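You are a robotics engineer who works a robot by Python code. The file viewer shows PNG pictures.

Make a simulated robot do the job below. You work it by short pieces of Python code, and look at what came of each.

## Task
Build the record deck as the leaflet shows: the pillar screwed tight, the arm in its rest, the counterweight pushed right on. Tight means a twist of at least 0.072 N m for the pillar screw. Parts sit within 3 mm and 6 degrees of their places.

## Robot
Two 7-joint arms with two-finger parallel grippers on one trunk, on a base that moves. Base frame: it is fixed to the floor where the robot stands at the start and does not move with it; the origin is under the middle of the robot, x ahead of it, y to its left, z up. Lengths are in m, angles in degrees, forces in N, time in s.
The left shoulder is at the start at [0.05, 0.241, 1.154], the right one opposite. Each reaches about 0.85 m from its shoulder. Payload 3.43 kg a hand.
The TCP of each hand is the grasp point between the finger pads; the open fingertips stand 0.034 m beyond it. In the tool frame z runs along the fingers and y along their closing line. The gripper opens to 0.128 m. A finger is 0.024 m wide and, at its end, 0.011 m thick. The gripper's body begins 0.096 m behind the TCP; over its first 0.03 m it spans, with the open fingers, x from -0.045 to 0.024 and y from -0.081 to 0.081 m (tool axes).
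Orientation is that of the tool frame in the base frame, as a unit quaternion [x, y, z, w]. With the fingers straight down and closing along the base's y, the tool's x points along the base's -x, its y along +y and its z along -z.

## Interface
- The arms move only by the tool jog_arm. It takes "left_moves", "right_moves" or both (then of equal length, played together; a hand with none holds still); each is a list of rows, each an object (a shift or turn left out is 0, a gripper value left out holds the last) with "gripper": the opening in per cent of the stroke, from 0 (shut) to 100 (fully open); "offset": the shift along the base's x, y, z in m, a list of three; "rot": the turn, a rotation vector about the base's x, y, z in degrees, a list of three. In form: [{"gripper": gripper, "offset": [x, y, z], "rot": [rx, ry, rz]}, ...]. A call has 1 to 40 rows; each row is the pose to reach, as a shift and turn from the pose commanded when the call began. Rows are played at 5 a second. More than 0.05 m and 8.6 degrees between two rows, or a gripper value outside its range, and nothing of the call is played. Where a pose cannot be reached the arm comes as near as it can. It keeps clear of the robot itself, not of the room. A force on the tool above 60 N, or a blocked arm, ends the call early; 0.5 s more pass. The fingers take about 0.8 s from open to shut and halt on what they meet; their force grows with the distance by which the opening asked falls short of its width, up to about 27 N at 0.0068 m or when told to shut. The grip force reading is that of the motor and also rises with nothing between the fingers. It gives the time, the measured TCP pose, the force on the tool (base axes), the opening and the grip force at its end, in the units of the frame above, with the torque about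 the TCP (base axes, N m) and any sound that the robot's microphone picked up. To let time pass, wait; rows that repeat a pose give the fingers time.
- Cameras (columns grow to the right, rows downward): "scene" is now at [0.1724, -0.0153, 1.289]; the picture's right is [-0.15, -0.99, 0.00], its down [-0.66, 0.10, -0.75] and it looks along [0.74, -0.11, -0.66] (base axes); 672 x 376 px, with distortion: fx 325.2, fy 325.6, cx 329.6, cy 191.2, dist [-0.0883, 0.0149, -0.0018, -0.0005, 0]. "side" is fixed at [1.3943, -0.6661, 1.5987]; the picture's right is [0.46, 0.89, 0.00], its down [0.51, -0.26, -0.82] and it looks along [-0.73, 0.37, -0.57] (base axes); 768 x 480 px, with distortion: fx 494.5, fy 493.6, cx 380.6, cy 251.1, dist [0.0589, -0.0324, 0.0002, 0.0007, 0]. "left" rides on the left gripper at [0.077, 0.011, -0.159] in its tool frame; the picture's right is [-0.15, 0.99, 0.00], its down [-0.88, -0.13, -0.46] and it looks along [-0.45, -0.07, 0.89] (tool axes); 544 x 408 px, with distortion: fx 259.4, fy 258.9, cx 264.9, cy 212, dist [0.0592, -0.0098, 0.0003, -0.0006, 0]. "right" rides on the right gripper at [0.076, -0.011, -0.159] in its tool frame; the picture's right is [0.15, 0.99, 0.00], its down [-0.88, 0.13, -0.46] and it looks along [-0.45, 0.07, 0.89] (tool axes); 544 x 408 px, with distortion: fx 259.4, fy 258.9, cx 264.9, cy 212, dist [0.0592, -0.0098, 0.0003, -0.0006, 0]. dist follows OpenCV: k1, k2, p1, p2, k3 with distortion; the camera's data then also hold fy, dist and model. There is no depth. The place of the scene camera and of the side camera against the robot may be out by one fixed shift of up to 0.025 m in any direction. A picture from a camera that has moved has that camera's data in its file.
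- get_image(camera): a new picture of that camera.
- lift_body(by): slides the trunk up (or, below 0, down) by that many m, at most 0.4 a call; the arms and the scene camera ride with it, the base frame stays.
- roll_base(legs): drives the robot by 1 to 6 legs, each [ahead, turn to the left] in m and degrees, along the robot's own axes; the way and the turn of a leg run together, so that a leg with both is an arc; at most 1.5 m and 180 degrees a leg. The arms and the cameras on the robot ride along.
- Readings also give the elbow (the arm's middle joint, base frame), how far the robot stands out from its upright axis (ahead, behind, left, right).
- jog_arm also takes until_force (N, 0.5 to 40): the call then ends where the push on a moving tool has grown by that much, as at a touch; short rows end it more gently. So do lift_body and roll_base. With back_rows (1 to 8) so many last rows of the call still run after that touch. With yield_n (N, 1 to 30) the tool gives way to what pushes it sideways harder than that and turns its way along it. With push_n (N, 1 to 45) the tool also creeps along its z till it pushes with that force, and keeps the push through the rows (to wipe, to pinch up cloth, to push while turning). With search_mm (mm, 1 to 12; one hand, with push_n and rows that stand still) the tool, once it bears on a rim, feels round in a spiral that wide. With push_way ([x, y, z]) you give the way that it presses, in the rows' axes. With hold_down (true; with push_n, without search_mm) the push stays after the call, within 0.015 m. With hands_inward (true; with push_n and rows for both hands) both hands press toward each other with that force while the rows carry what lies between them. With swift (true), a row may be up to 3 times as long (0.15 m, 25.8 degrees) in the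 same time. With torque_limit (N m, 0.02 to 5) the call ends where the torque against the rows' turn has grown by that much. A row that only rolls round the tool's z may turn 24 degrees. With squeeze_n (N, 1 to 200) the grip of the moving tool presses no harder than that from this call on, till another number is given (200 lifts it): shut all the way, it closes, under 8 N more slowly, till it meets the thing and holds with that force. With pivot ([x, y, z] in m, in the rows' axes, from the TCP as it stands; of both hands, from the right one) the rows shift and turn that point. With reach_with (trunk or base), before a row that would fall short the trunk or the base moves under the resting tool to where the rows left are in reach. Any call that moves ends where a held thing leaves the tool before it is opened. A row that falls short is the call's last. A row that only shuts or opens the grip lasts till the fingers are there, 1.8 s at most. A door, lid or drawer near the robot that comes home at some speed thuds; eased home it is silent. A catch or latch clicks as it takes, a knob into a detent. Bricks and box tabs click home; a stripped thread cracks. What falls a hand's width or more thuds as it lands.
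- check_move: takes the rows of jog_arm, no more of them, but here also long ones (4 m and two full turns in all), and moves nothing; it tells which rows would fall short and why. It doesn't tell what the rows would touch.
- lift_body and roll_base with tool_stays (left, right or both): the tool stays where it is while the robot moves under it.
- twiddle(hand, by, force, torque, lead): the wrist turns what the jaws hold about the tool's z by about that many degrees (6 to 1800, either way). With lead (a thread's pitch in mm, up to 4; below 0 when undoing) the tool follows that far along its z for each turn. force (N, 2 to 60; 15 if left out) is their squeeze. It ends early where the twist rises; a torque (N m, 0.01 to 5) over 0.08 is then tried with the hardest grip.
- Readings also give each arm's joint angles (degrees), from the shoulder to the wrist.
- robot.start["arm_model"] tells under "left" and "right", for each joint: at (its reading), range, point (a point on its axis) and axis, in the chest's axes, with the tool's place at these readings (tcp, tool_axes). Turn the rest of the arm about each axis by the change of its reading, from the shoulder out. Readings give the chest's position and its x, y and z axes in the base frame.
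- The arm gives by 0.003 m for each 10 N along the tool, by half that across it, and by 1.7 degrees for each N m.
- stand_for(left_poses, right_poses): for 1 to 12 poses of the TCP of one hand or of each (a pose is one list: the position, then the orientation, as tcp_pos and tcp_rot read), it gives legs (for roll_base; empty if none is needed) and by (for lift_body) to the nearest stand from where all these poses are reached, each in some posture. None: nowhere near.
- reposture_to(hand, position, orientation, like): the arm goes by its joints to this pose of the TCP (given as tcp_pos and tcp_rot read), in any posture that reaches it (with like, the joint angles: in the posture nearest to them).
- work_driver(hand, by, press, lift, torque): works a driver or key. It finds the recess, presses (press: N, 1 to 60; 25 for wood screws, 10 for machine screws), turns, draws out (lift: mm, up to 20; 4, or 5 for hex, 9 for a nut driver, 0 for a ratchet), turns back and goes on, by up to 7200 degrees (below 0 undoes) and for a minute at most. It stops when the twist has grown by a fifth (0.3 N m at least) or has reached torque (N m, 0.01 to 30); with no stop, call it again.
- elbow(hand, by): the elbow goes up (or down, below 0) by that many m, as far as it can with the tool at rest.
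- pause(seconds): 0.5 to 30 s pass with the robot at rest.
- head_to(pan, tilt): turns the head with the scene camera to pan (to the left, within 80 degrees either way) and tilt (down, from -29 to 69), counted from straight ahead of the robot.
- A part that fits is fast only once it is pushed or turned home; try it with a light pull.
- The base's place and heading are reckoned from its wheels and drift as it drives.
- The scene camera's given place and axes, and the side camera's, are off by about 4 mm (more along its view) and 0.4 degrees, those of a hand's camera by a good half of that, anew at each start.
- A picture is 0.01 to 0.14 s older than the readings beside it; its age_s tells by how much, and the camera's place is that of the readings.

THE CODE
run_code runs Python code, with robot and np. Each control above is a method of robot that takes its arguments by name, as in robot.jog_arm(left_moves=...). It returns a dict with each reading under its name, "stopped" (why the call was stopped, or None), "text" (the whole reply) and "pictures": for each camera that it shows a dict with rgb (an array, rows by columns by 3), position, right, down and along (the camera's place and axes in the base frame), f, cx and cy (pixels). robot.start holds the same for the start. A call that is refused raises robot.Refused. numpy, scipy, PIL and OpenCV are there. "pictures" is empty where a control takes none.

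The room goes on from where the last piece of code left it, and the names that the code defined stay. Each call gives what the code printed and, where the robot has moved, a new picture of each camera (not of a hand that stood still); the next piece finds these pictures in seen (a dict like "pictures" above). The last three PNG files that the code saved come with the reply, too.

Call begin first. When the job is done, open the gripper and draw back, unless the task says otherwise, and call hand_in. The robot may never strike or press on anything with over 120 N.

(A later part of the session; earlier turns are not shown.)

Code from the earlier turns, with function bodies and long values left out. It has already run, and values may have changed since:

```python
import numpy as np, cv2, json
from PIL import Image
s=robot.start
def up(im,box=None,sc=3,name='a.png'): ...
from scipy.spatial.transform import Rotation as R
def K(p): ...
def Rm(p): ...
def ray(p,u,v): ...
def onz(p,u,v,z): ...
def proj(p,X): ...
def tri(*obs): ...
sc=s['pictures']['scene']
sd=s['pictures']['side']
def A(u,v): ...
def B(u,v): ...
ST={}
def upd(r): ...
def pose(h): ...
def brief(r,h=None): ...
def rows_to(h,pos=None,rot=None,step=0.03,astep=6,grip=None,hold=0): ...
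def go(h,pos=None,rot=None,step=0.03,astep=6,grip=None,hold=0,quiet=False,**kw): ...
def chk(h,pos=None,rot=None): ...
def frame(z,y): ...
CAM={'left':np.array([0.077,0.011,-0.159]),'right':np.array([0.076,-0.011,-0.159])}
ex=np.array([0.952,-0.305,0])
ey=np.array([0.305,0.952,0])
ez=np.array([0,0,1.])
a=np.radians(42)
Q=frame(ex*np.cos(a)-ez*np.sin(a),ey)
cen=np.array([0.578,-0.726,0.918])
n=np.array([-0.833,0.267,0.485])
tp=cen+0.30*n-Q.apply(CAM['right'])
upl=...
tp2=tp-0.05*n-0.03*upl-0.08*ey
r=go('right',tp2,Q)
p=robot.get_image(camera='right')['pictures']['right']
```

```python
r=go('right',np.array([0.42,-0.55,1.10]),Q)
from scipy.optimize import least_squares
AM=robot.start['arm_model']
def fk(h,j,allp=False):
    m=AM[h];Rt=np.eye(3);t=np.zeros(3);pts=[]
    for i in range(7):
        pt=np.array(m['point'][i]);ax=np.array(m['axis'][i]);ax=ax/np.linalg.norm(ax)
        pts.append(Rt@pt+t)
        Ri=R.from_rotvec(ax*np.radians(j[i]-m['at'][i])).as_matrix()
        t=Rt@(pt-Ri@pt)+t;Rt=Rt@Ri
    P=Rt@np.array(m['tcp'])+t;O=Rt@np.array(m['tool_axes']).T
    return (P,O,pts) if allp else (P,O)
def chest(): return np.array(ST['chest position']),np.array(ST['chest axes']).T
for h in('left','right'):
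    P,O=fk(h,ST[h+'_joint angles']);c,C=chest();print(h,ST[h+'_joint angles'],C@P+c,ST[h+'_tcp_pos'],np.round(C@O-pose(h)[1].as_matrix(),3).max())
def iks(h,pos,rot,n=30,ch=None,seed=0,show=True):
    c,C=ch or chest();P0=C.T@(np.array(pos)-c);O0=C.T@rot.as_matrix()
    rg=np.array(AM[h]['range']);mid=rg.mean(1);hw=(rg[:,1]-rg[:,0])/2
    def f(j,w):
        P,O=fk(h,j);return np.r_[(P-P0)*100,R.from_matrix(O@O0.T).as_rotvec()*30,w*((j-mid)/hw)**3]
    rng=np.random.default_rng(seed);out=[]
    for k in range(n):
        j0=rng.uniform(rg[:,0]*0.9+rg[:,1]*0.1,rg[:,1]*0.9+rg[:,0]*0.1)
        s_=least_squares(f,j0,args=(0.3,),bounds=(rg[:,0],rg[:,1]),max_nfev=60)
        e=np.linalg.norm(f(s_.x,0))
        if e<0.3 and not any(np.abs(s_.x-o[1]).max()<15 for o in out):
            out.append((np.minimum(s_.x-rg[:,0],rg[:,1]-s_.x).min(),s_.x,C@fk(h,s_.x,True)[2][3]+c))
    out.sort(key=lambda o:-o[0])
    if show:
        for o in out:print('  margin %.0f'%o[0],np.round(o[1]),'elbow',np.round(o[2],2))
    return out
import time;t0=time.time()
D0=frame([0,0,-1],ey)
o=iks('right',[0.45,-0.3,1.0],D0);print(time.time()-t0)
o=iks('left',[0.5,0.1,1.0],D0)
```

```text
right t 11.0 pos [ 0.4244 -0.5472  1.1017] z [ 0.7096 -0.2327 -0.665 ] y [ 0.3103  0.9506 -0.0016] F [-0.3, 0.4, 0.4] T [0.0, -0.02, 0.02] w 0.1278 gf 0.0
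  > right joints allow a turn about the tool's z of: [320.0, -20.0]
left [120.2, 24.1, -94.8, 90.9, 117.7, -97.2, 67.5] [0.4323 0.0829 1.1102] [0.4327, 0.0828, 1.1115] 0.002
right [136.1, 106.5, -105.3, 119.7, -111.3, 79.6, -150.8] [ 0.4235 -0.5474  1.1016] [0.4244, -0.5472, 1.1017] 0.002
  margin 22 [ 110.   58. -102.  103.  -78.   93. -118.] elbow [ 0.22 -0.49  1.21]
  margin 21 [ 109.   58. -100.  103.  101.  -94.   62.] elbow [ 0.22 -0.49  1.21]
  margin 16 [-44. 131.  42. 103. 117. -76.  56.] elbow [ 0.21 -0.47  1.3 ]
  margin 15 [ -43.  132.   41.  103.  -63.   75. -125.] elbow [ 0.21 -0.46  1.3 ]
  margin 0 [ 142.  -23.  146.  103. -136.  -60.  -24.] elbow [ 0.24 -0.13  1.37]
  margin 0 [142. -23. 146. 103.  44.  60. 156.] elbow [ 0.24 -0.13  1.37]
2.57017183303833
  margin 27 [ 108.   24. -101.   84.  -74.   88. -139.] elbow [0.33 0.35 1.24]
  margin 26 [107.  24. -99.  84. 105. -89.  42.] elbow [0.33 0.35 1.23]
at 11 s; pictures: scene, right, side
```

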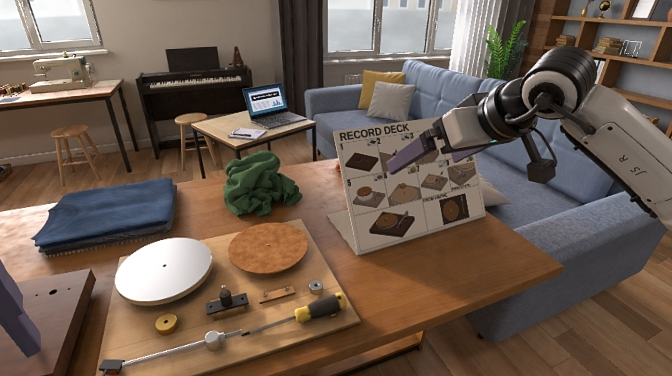

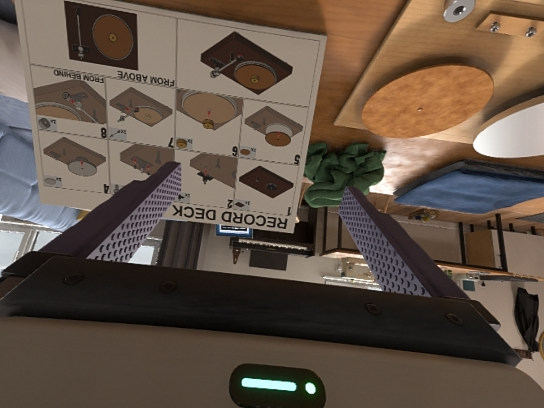

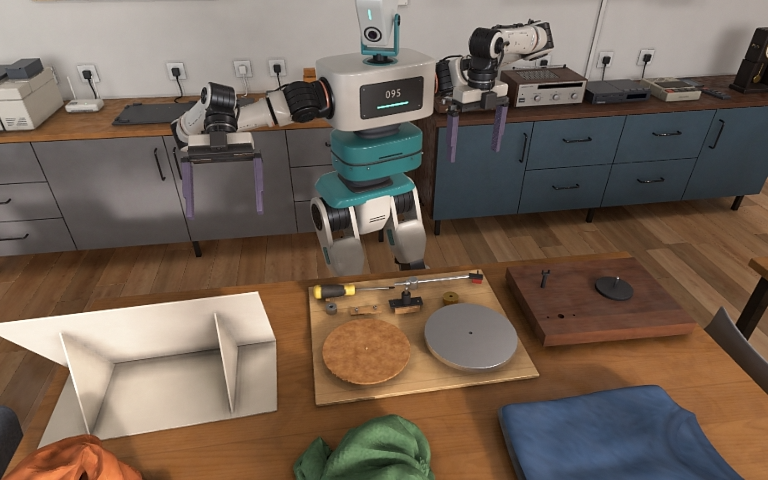

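```python
chk('right',[0.36,-0.33,1.10],D0)
r=go('right',[0.36,-0.33,1.10],D0)
print(ST['right_joint angles'],ST['stands out'])
r=upd(robot.head_to(pan=-15,tilt=69))
p=robot.get_image(camera='scene')['pictures']['scene']
up(p['rgb'],None,2,'a.png')
```

```text
every row is in reach
right t 13.2 pos [ 0.3594 -0.3307  1.096 ] z [-0.003   0.0066 -1.    ] y [0.31   0.9507 0.0053] F [-0.5, 0.4, 0.0] T [-0.01, 0.0, -0.01] w 0.1278 gf 0.0
  > right joints allow a turn about the tool's z of: [290.0, -50.0]
[133.0, 69.0, -105.3, 113.2, -65.4, 106.9, -116.1] [0.478, 0.28, 0.41, 0.59]
at 15 s; pictures: scene, right, side, a.png
```

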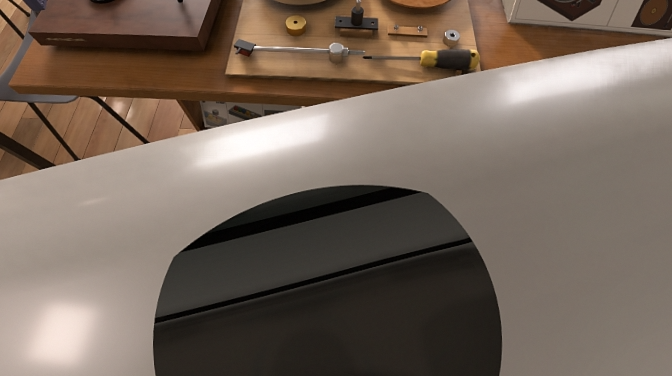

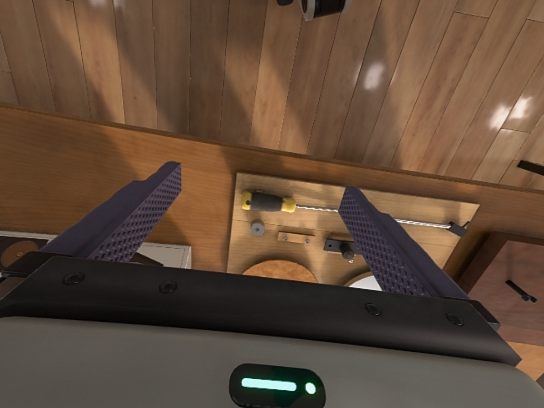

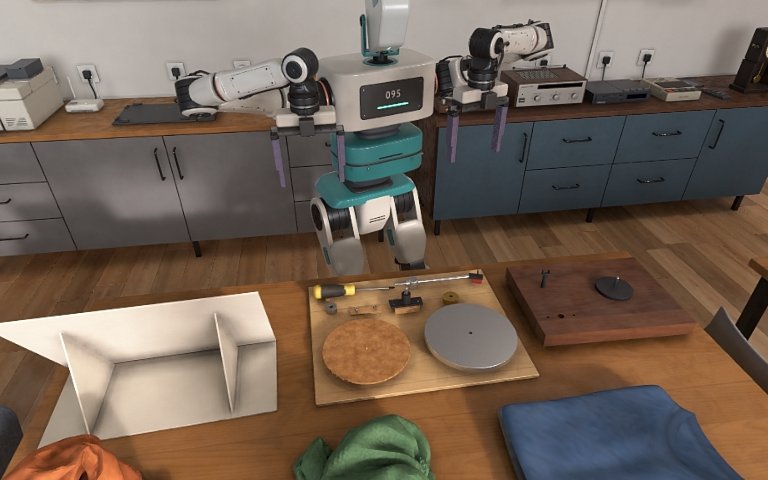

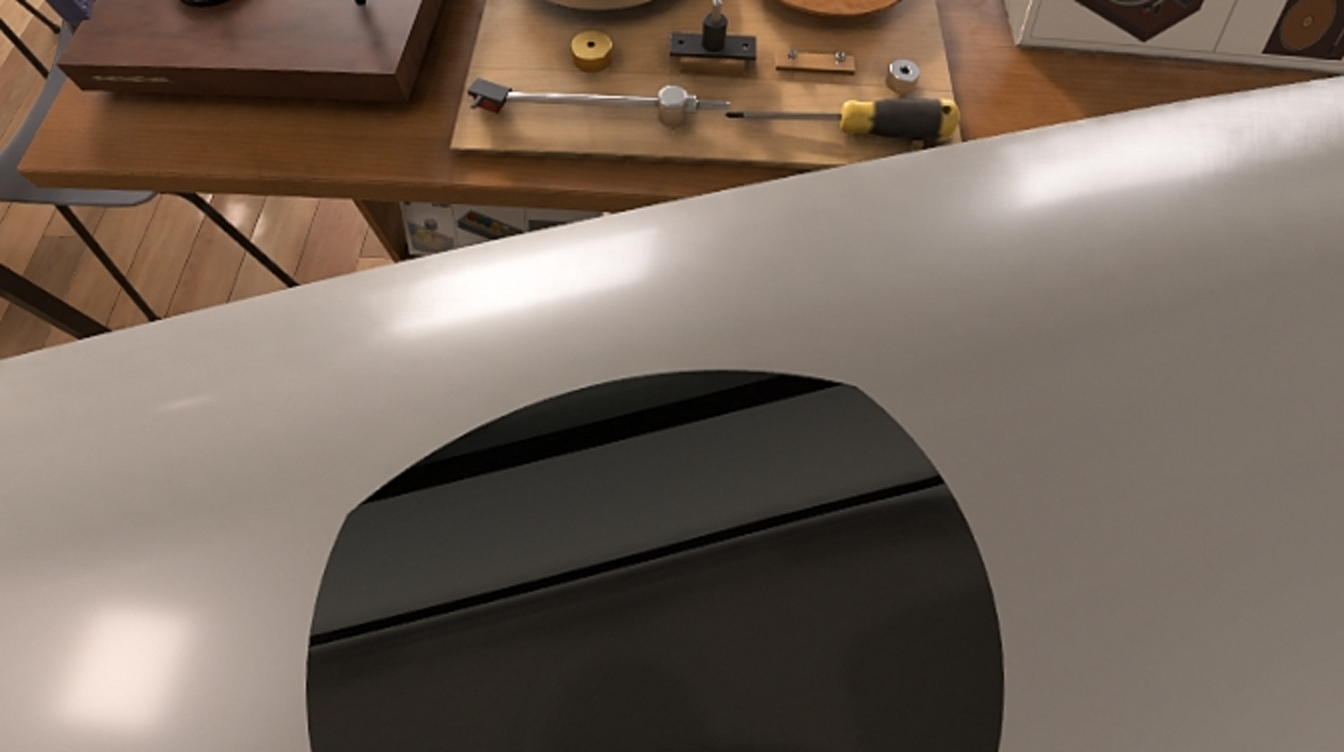

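```python
def T(X): X=np.array(X);return np.array([X@ex,X@ey,X[2]])
rs=s['pictures']['right'];ls=s['pictures']['left'];rn=seen['right']
print('wheels',onz(rs,288,47,0.1),onz(rs,378,62,0.1),onz(rn,325,20,0.1))
print('edge',T(onz(rn,0,106,0.785)),T(onz(rn,300,155,0.785)),T(onz(rn,540,192,0.785)))
print('edge scene',T(onz(sc,66,236,0.785)),T(onz(sc,600,322,0.785)))
print('shelf',T(onz(sc,222,295,0.0)),T(onz(sc,548,346,0.0)),T(onz(sc,222,295,0.15)))
for y in(-0.11,0.11):
  print(proj(sd,[0,y,0.0]),proj(sd,[0.1,y,0.5]),proj(sd,[0.2,y,0.5]))
up(sd['rgb'],(280,30,470,300),4,'a.png')
up(rs['rgb'],(220,0,470,100),5,'b.png')
print(robot.stand_for(left_poses=[list(0.78*ex+0.33*ey+0.87*ez)+list(D0.as_quat()),list(0.63*ex-0.1*ey+0.84*ez)+list(D0.as_quat())])['text'])
```

```text
wheels [ 0.14   -0.1037  0.1   ] [0.1407 0.2592 0.1   ] [ 0.1402 -0.0689  0.1   ]
edge [ 0.4714 -0.6292  0.785 ] [ 0.4774 -0.134   0.785 ] [0.4886 0.3285 0.785 ]
edge scene [0.4962 0.6592 0.785 ] [ 0.473  -0.3764  0.785 ]
shelf [0.8377 0.6331 0.    ] [ 0.8125 -0.7527  0.    ] [0.7598 0.5639 0.15  ]
[348.2287 357.6238] [354.4415 278.9638] [366.5053 294.8481]
[393.1317 340.8682] [407.5892 262.5886] [421.2897 277.0764]
legs: [[0.0, -14.0], [0.3092, 0.0], [0.0, -1.0]]
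by: 0.0
at 15 s; pictures: scene, side, a.png, b.png
```

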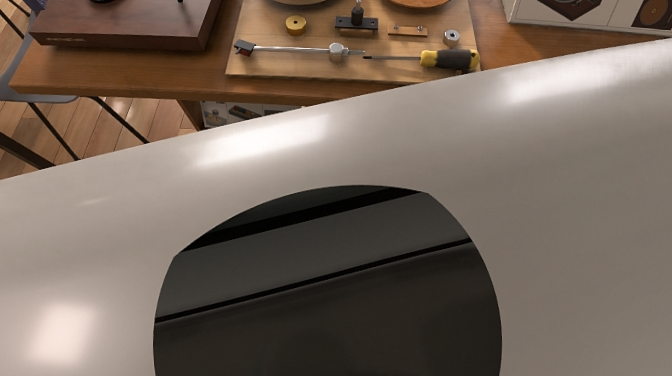

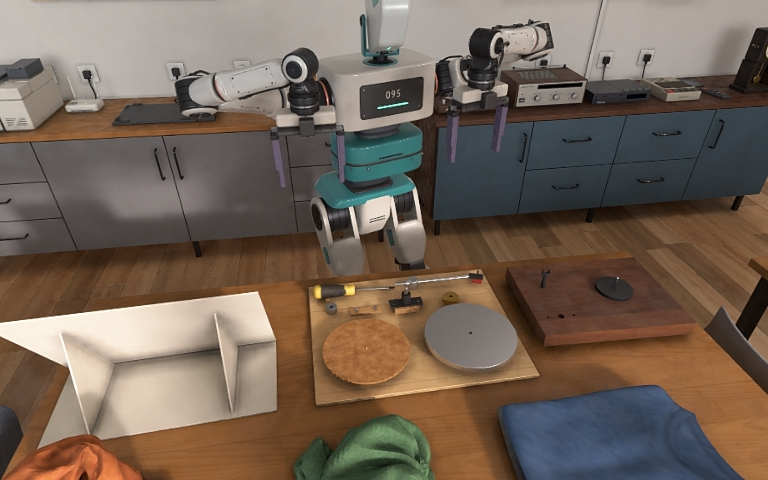

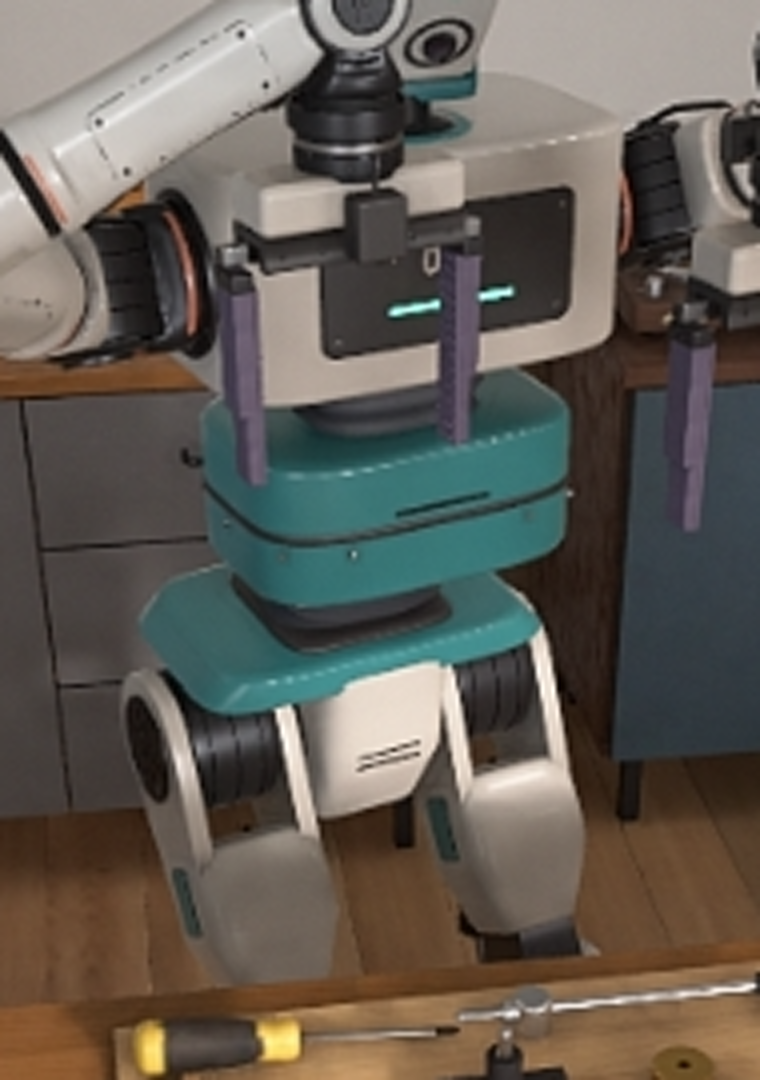

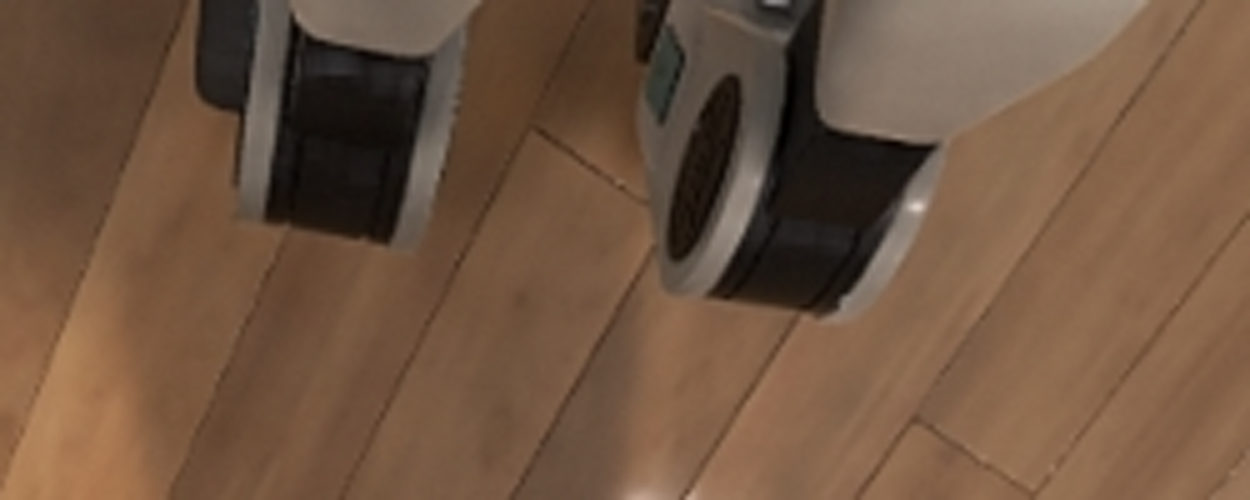

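```python
r=upd(robot.head_to(pan=0,tilt=45))
x0,y0,h0=ST['robot x, y, heading']
tgt=0.21*ex+0.08*ey
d=tgt[:2]-np.array([x0,y0]);ang=np.degrees(np.arctan2(d[1],d[0]));print(ang,np.linalg.norm(d))
r=brief(robot.roll_base(legs=[[0,ang-h0],[float(np.linalg.norm(d)),0],[0,-17.8-ang]]))
print(ST['robot x, y, heading'],ST['stands out'],ST['chest position'])
```

```text
4.05857055861068 0.22338018824416814
left t 19.5 pos [ 0.6659 -0.0377  1.1106] z [ 0.002  -0.0003 -1.    ] y [0.3025 0.9532 0.0003] F [0.3, -0.1, 0.4] T [-0.01, 0.01, 0.0] w 0.128 gf 0.1
right t 19.5 pos [ 0.4696 -0.4086  1.0949] z [-0.0007  0.0107 -0.9999] y [0.5827 0.8127 0.0083] F [-0.5, -0.1, 0.0] T [0.0, 0.01, -0.01] w 0.1278 gf 0.1
[0.2319, 0.0164, -17.5] [0.478, 0.28, 0.41, 0.59] [0.2287, 0.0166, 1.1541]
at 20 s; pictures: scene, right, left, side
```

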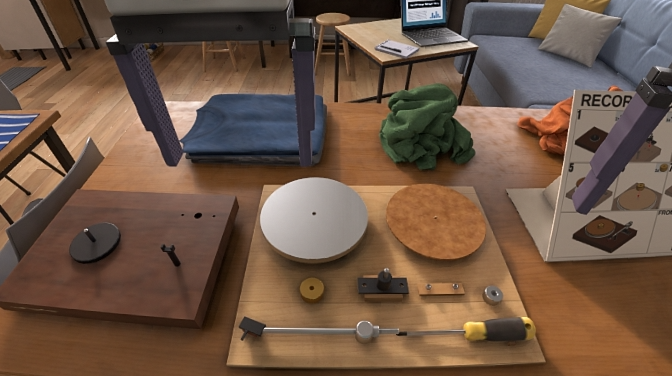

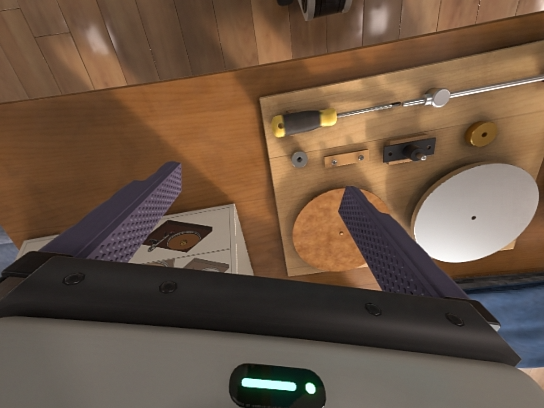

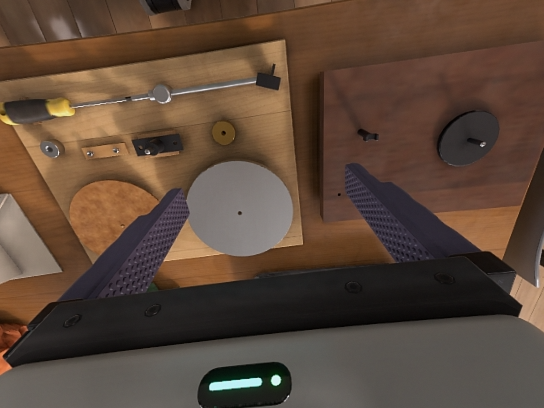

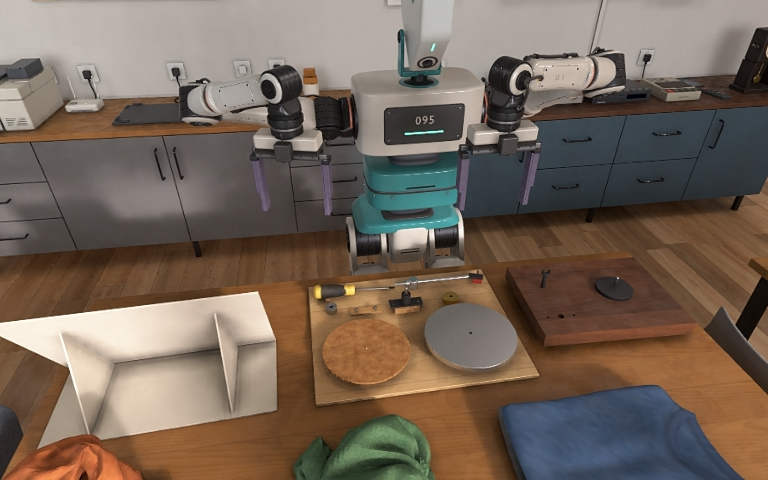

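```python
def W(x,y=None,z=None):
    if y is None: x,y,z=x
    return x*ex+y*ey+z*ez
ex=ex/np.linalg.norm(ex);ey=ey/np.linalg.norm(ey)
def down(yaw=0,pitch=0): # yaw about z from table axes; pitch tilts the fingers forward (away from the camera side)
    return R.from_rotvec([0,0,yaw],degrees=True)*R.from_rotvec(-pitch*ey,degrees=True)*frame([0,0,-1],ey)
PICS=[]
def snap(c):
    r=robot.get_image(camera=c);p=r['pictures'][c];p['cam']=c
    if c in('left','right'):
        if c+'_tcp_pos' in r: upd(r)
        p['tp'],p['tq']=pose(c)
    p['id']=len(PICS);PICS.append(p);return p
def top(p,cx,cy,z,hx=0.06,hy=0.08,res=None,name='a.png',grid=0.01,marks=()):
    res=res or 2*hy/1200
    xs=np.arange(cx+hx,cx-hx,-res);ys=np.arange(cy+hy,cy-hy,-res)
    X,Y=np.meshgrid(xs,ys,indexing='ij')
    P=X[...,None]*ex+Y[...,None]*ey+z*ez
    c=(P-p['position'])@Rm(p).T;x=c[...,0]/c[...,2];y=c[...,1]/c[...,2];k1,k2,p1,p2,k3=p['dist'];r2=x*x+y*y
    f=1+k1*r2+k2*r2*r2
    u=(x*f+2*p1*x*y+p2*(r2+2*x*x))*p['f']+p['cx'];v=(y*f+p1*(r2+2*y*y)+2*p2*x*y)*p['fy']+p['cy']
    im=cv2.remap(p['rgb'],u.astype(np.float32),v.astype(np.float32),cv2.INTER_CUBIC)
    if grid:
        ov=im.copy()
        for g in np.arange(np.ceil((cx-hx)/grid)*grid,cx+hx,grid):
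            i=int(round((cx+hx-g)/res));cv2.line(ov,(0,i),(ov.shape[1],i),(0,255,255),1)
        for g in np.arange(np.ceil((cy-hy)/grid)*grid,cy+hy,grid):
            j=int(round((cy+hy-g)/res));cv2.line(ov,(j,0),(j,ov.shape[0]),(0,255,255),1)
        im=cv2.addWeighted(ov,0.3,im,0.7,0)
        for g in np.arange(np.ceil((cx-hx)/grid)*grid,cx+hx,grid):
            i=int(round((cx+hx-g)/res));cv2.putText(im,'%.0f'%(g*1000),(2,i+4),0,0.45,(0,255,0),1)
        for g in np.arange(np.ceil((cy-hy)/grid)*grid,cy+hy,grid):
            j=int(round((cy+hy-g)/res));cv2.putText(im,'%.0f'%(g*1000),(j-12,14),0,0.45,(0,255,0),1)
    for m in marks: cv2.drawMarker(im,(int((cy+hy-m[1])/res),int((cx+hx-m[0])/res)),(255,0,0),0,14,1)
    if name: Image.fromarray(im).save(name)
    return im
def G(h,x,y,z,rot=None,**kw):
    pos=W(x,y,z);c=robot.check_move(**{h+'_moves':rows_to(h,pos,rot,0.05,8.5)})['text']
    if not c.startswith('every row is in reach'):
        print('NOT MOVED:',c);raise RuntimeError('reach')
    r=go(h,pos,rot,quiet=True,**kw);B_(r,h);return r
def B_(r,h):
    upd(r);p,q=pose(h);M=q.as_matrix()
    print(h,'t',r['time_s'],'T',T(p),'z',T(M[:,2]),'y',T(M[:,1]),'F',np.round(T(r[h+'_force']),1),'Tq',np.round(T(r[h+'_torque']),2),'w',r[h+'_grip_width'],'gf',r[h+'_gripper_force'])
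    if r.get('stopped'): print('STOPPED',r['stopped'])
    known=('time_s','left_','right_','trunk travel','robot x','stands out','chest','head pan')
    for l in r['text'].split('\n'):
        if not l.startswith(known): print('  >',l)
    return r
print(robot.get_image(camera='left').keys())
G('right',0.60,-0.08,0.93,down(0))
p=snap('right');top(p,0.60,-0.08,0.81,0.08,0.16,name='a.png')
G('left',0.74,0.33,0.95,down(0))
p=snap('left');top(p,0.72,0.38,0.833,0.12,0.16,name='b.png')
```

```text
dict_keys(['stopped', 'text', 'taken', 'pictures'])
right t 21.6 T [ 0.5993 -0.0813  0.9309] z [ 0.0029 -0.0056 -1.    ] y [ 0.0051  1.     -0.0056] F [ 0.8  0.8 -0.3] Tq [ 0.02 -0.    0.01] w 0.1278 gf 0.1
  > right joints allow a turn about the tool's z of: [290.0, -60.0]
left t 23.9 T [0.7406 0.3291 0.9506] z [ 0.0003 -0.002  -1.    ] y [-0.0008  1.     -0.002 ] F [ 0.1 -0.5 -0.6] Tq [-0.03 -0.03  0.01] w 0.128 gf 0.0
  > left joints allow a turn about the tool's z of: [210.0, -130.0]
at 24 s; pictures: scene, right, left, side, a.png, b.png
```

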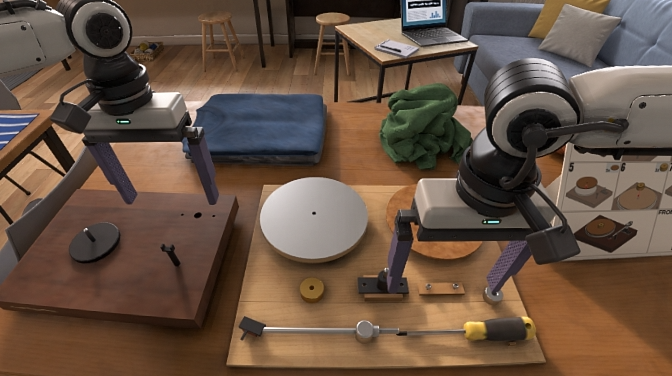

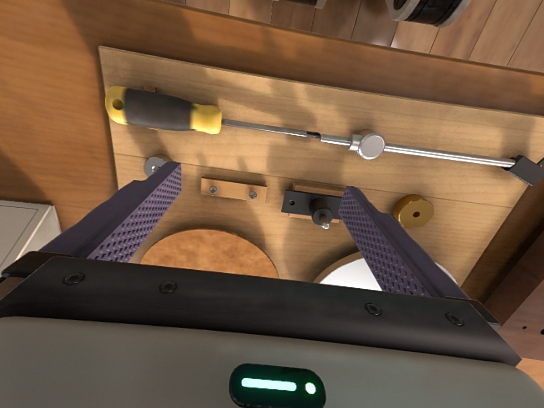

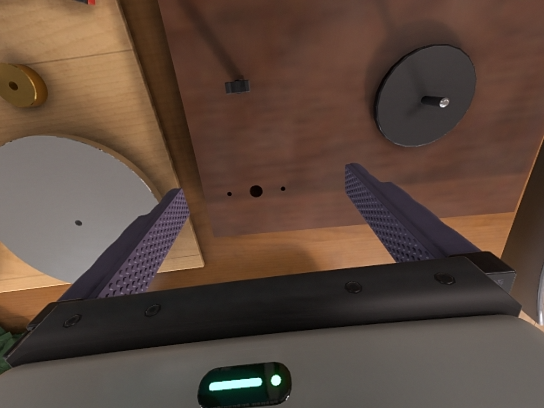

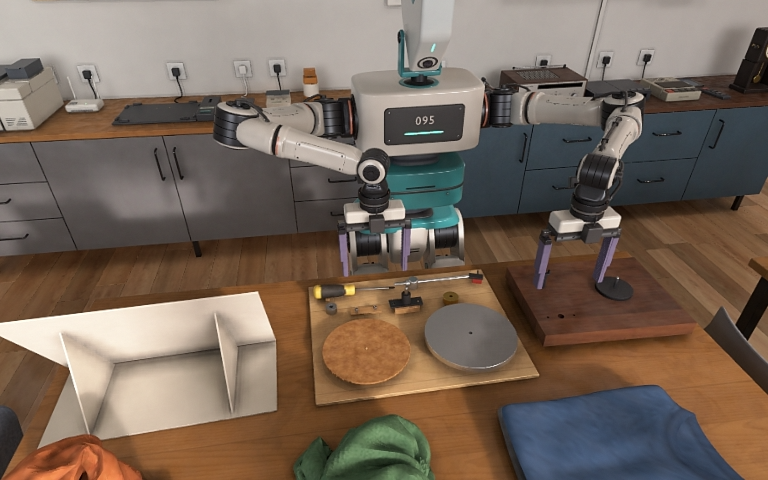

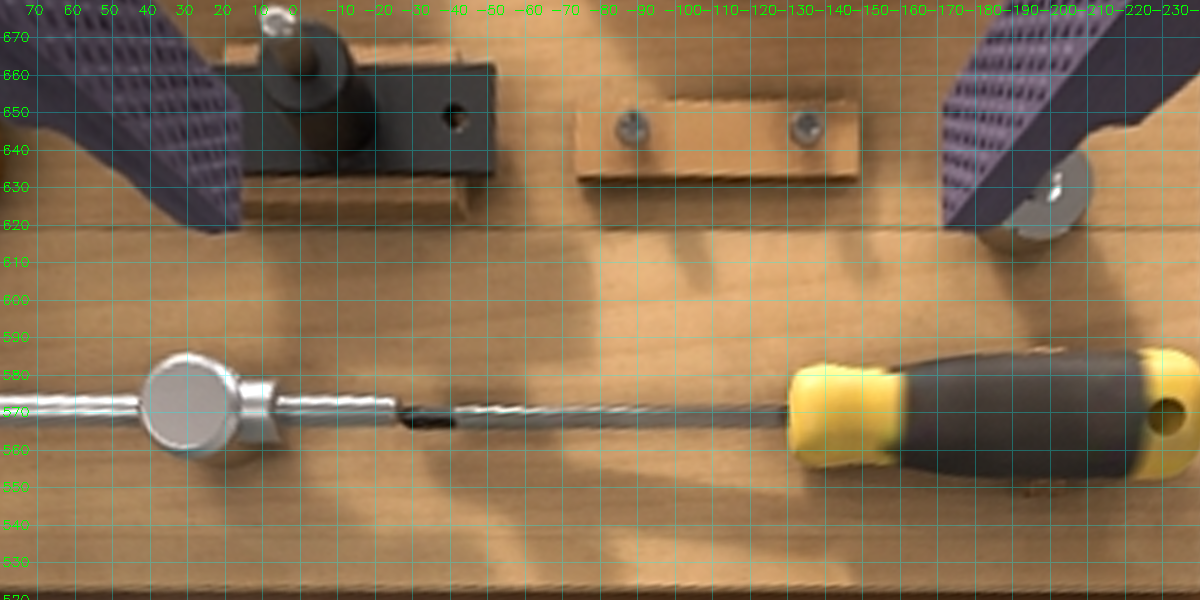

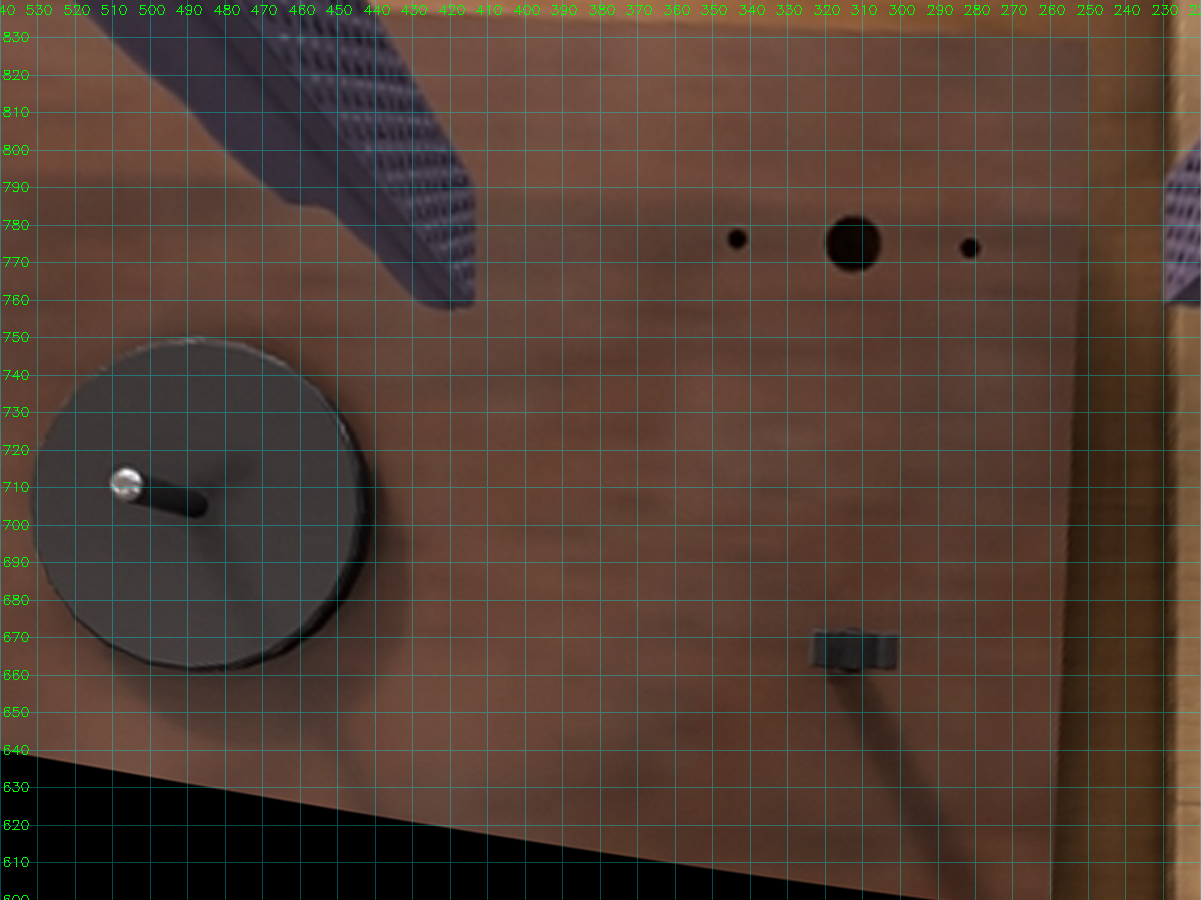

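```python
def blob(p,X,rad,dark=True,win=1.8):
    uv=proj(p,X);dist=np.linalg.norm(X-p['position']);rp=rad*p['f']/dist
    w=int(np.ceil(rp*win+3));u0,v0=int(round(uv[0])),int(round(uv[1]))
    g=p['rgb'].astype(float).mean(2)
    if not dark:g=255-g
    for it in range(3):
        if u0-w<0 or v0-w<0 or u0+w>=g.shape[1] or v0+w>=g.shape[0]: return None
        sub=g[v0-w:v0+w+1,u0-w:u0+w+1];bg=np.median(np.r_[sub[0],sub[-1],sub[:,0],sub[:,-1]]);mn=np.sort(sub.ravel())[:3].mean()
        wt=np.clip((bg-sub)/(bg-mn+1e-6),0,1);wt=np.clip((wt-0.3)/0.45,0,1)
        yy,xx=np.mgrid[-w:w+1,-w:w+1];cu=(wt*xx).sum()/wt.sum()+u0;cv_=(wt*yy).sum()/wt.sum()+v0
        u0,v0=int(round(cu)),int(round(cv_))
    return cu,cv_,np.sqrt(wt.sum()/np.pi)/rp
HO=[W(0.776,0.3435,0.833),W(0.775,0.3125,0.833),W(0.774,0.2815,0.833)];HR=[0.0025,0.0072,0.0025]
calL=[PICS[-1]]
for (x,y,z,yaw,pit) in [(0.775,0.31,0.915,0,0),(0.775,0.31,0.93,-45,0),(0.775,0.31,0.93,-90,0),(0.76,0.31,0.96,-70,25),(0.76,0.31,0.95,0,35),(0.76,0.31,0.94,45,10),(0.77,0.31,0.93,90,0)]:
    try:
        G('left',x,y,z,down(yaw,pit),hold=2)
    except RuntimeError: continue
    robot.pause(seconds=0.5)
    p=snap('left');calL.append(p)
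    print([np.round(blob(p,h,r_),2) for h,r_ in zip(HO,HR)])
print(ST['left_joint angles'])
```

```text
left t 24.9 T [0.7776 0.3141 0.9154] z [ 0.  0. -1.] y [-0.0008  1.      0.    ] F [-1.2  0.7  0.1] Tq [-0.    0.01  0.  ] w 0.128 gf 0.0
  > left joints allow a turn about the tool's z of: [210.0, -130.0]
[array([297.99, 164.01,   1.03]), array([265.34, 167.14,   1.02]), array([233.19, 170.42,   1.03])]
left t 27.5 T [0.7743 0.3073 0.9295] z [-0.001  -0.0039 -1.    ] y [ 0.7111  0.7031 -0.0034] F [-0.2  0.6  0.8] Tq [ 0.02 -0.02 -0.01] w 0.128 gf 0.1
  > left joints allow a turn about the tool's z of: [160.0, -180.0]
[array([285.22, 137.75,   1.12]), array([264.88, 162.47,   1.01]), array([246.36, 185.27,   0.97])]
left t 30.1 T [0.7729 0.3109 0.9299] z [ 0.0004 -0.0028 -1.    ] y [1.     0.0035 0.0004] F [-0.4 -0.2  0.6] Tq [ 0.01 -0.01  0.  ] w 0.128 gf 0.0
  > left joints allow a turn about the tool's z of: [120.0, -220.0]
[array([255.  , 134.88,   1.1 ]), array([258.63, 166.33,   1.01]), array([261.84, 194.59,   0.99])]
left t 32.4 T [0.7587 0.3119 0.9602] z [ 0.1437 -0.3946 -0.9076] y [0.9397 0.3421 0.0001] F [-0.1 -0.   0.3] Tq [ 0.01 -0.01  0.01] w 0.128 gf 0.0
  > left joints allow a turn about the tool's z of: [130.0, -220.0]
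[array([276.41,  82.61,   1.23]), array([267.44, 113.91,   1.03]), array([259.84, 139.85,   0.97])]
left t 35.8 T [0.7612 0.3092 0.9501] z [ 0.5734  0.0003 -0.8193] y [0.0012 1.     0.0012] F [-0.1  0.3  0.3] Tq [-0.01 -0.   -0.01] w 0.128 gf 0.1
  > left joints allow a turn about the tool's z of: [260.0, -110.0]
[array([295.3 , 105.8 ,   1.04]), array([262.11, 109.95,   1.01]), array([229.16, 114.21,   1.03])]
left t 38.6 T [0.7598 0.3084 0.939 ] z [ 0.12    0.1246 -0.9849] y [-0.708   0.7062  0.0031] F [0.1 0.4 0.2] Tq [ 0.01  0.03 -0.03] w 0.128 gf 0.0
  > left joints allow a turn about the tool's z of: [260.0, -80.0]
[array([282.85, 178.15,   0.98]), array([260.7 , 161.87,   0.99]), array([236.17, 144.15,   1.08])]
left t 41.4 T [0.7712 0.3105 0.9302] z [ 0.0028  0.0004 -1.    ] y [-1.     -0.0007 -0.0028] F [-0.3  0.   0. ] Tq [-0.01  0.01 -0.01] w 0.128 gf 0.1
  > left joints allow a turn about the tool's z of: [300.0, -40.0]
[array([269.11, 201.41,   0.98]), array([266.17, 174.06,   1.  ]), array([263.  , 143.89,   1.07])]
[92.3, 35.0, -92.0, 75.2, 91.9, -89.7, 130.1]
at 42 s; pictures: scene, left, side
```

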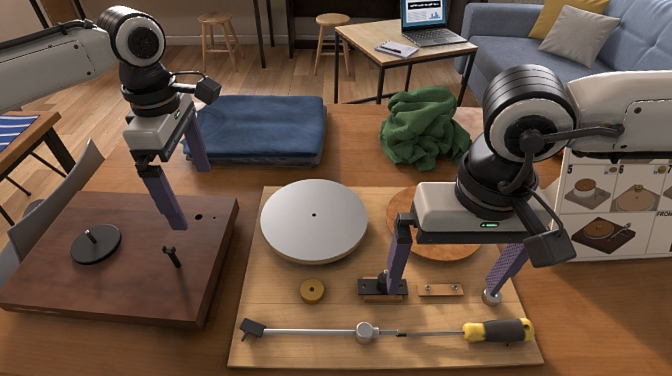

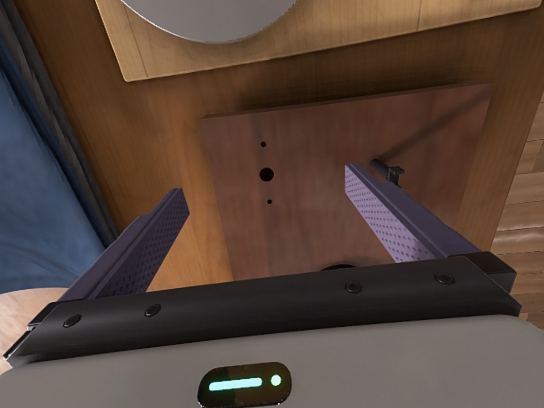

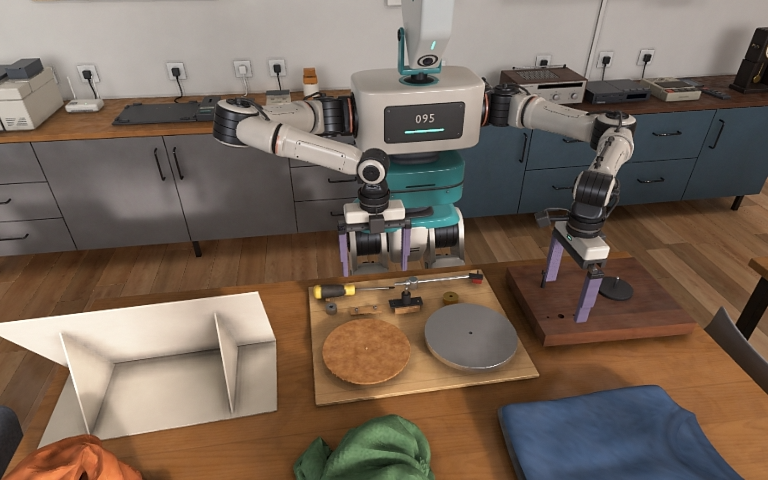

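```python
COR={'left':np.zeros(6),'right':np.zeros(6)}
def cor(p,c=None):
    c=COR[p['cam']] if c is None else c
    q=dict(p);M=Rm(p);U,_,Vt=np.linalg.svd(M);M=U@Vt
    q['position']=np.array(p['position'])+M.T@c[:3];M2=R.from_rotvec(c[3:]).as_matrix()@M
    q['right'],q['down'],q['along']=M2;return q
def bundle(obs,X0,c0=None,prior=(0.004,0.008)):
    # obs: (pic,idx,u,v)
    def f(x):
        c=x[:6];X=x[6:].reshape(-1,3)
        return np.r_[np.concatenate([proj(cor(p,c),X[i])-[u,v] for p,i,u,v in obs])/0.3,c[:3]/prior[0],c[3:]/prior[1]]
    s_=least_squares(f,np.r_[np.zeros(6),np.ravel(X0)],x_scale=0.001)
    cov=np.linalg.inv(s_.jac.T@s_.jac)
    res=s_.fun[:-6].reshape(-1,2)*0.3
    return s_.x[:6],s_.x[6:].reshape(-1,3),res,np.sqrt(np.diag(cov))
obs=[(p,i,*blob(p,HO[i],HR[i])[:2]) for p in calL[1:] for i in range(3)]
c,X,res,sd_=bundle(obs,HO)
print(c[:3]*1000,np.degrees(c[3:]),[T(x) for x in X]);print(np.round(res,2).reshape(-1,6));print(sd_*1000)
for p in calL: print(p['position'],p['tq'].inv().apply(p['position']-p['tp']))
```

```text
[ 4.3494 -3.3881  4.0097] [ 0.7418  0.9117 -1.189 ] [array([0.7712, 0.3436, 0.8511]), array([0.7692, 0.3151, 0.8508]), array([0.7672, 0.2866, 0.851 ])]
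[[ 0.26 -0.31 -0.01 -0.23 -0.36 -0.27]
 [ 0.52 -0.09  0.2   0.07 -0.11  0.01]
 [ 0.09  0.29  0.11  0.23  0.09  0.03]
 [-0.19  0.52 -0.33  0.21 -0.24  0.08]
 [ 0.28 -0.33  0.36 -0.26  0.48 -0.13]
 [-0.   -0.03 -0.13  0.05 -0.1   0.11]
 [-0.34 -0.11 -0.31  0.11 -0.39  0.1 ]]
[1.2763 1.117  1.8088 4.7628 5.1159 3.1102 0.2003 0.3884 1.1726 0.1313
 0.1374 1.1664 0.1494 0.2771 1.1511]
[0.7354 0.1216 1.1104] [ 0.0773  0.0109 -0.1598]
[0.7654 0.0943 1.074 ] [ 0.0775  0.0093 -0.1586]
[0.8053 0.1314 1.0861] [ 0.0782  0.0104 -0.1568]
[0.8646 0.1306 1.0887] [ 0.0767  0.011  -0.159 ]
[0.8232 0.2018 1.0719] [ 0.0765  0.0108 -0.1585]
[0.6758 0.118  1.037 ] [ 0.076   0.0093 -0.1593]
[0.7222 0.0247 1.0823] [ 0.0756  0.0112 -0.1587]
[ 0.7933 -0.0088  1.0904] [ 0.0768  0.0127 -0.1603]
at 42 s; pictures: none, as the robot has not moved
```

```python
HO=list(X);HR=[0.0023,0.0066,0.0023];COR['left']=c
def G(h,x,y,z,rot=None,quiet=False,settle=0.5,**kw):
    pos=W(x,y,z);c=robot.check_move(**{h+'_moves':rows_to(h,pos,rot,0.05,8.5)})['text']
    if not c.startswith('every row is in reach'):
        print('NOT MOVED:',c);raise RuntimeError('reach')
    r=go(h,pos,rot,quiet=True,**kw)
    odd=[l for l in r['text'].split('\n') if not l.startswith(('time_s','left_','right_','trunk travel','robot x','stands out','chest','head pan')) and 'joints allow' not in l]
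    if odd: print('  >>',odd)
    if settle: r2=upd(robot.pause(seconds=settle))
    else: r2=r
    if not quiet: B_(r2,h)
    return r
for (x,y,z,yaw,pit) in [(0.77,0.20,0.97,60,0),(0.72,0.18,0.97,0,20),(0.72,0.44,0.98,0,20),(0.74,0.31,1.12,0,25),(0.70,0.31,1.05,0,0),(0.70,0.31,0.96,0,55),(0.70,0.31,0.96,-90,10),(0.76,0.36,1.0,-90,45),(0.68,0.33,0.98,-45,0)]:
    try:
        G('left',x,y,z,down(yaw,pit),quiet=True)
    except RuntimeError: continue
    p=snap('left');calL.append(p)
    print(p['id'],[None if b is None else np.round(b,2) for b in [blob(cor(p),h,r_) for h,r_ in zip(HO,HR)]],np.round(proj(cor(p),HO[1]),1))
print(ST['left_joint angles'])
ims=[]
for p in calL[8:]:
    im=p['rgb'].copy()
    for h in HO: cv2.circle(im,tuple(int(round(a)) for a in proj(cor(p),h)),9,(0,255,0),1)
    ims.append(im)
while len(ims)%3: ims.append(ims[0]*0)
Image.fromarray(np.vstack([np.hstack(ims[i:i+3]) for i in range(0,len(ims),3)])).save('a.png')
```

```text
9 [array([331.56, 244.41,   0.97]), array([319.93, 228.63,   0.98]), array([307.45, 211.9 ,   1.01])] [323.5 229.3]
10 [array([413.08, 137.75,   1.19]), array([384.85, 141.17,   1.09]), array([357.22, 144.68,   1.03])] [390.9 138.3]
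11 [array([186.29, 168.2 ,   1.03]), array([161.56, 170.61,   1.02]), array([136.68, 173.12,   1.02])] [159.4 173.9]
12 [array([278.3 ,  66.45,   1.31]), array([257.19,  69.06,   1.23]), array([236.1 ,  71.74,   1.22])] [256.8  66.3]
13 [array([294.57, 187.82,   1.03]), array([274.85, 189.6 ,   0.98]), array([255.07, 191.71,   0.97])] [277.  188.4]
14 [array([287.56,  99.64,   0.79]), array([257.97, 103.76,   0.82]), array([228.46, 108.05,   0.82])] [257.7 106.1]
15 [array([329.99,  94.96,   1.22]), array([328.26, 127.04,   1.1 ]), array([326.72, 154.69,   1.04])] [330.8 124.9]
16 [array([260.28,  54.18,   1.17]), array([263.22,  79.99,   0.99]), array([264.72, 101.67,   0.96])] [261.1  79.4]
17 [array([328.17, 186.92,   0.98]), array([310.97, 204.06,   0.99]), array([295.07, 220.01,   0.95])] [315.2 204.3]
[111.2, 47.6, -108.7, 99.6, 103.5, -85.0, 4.3]
at 68 s; pictures: scene, left, side, a.png
```

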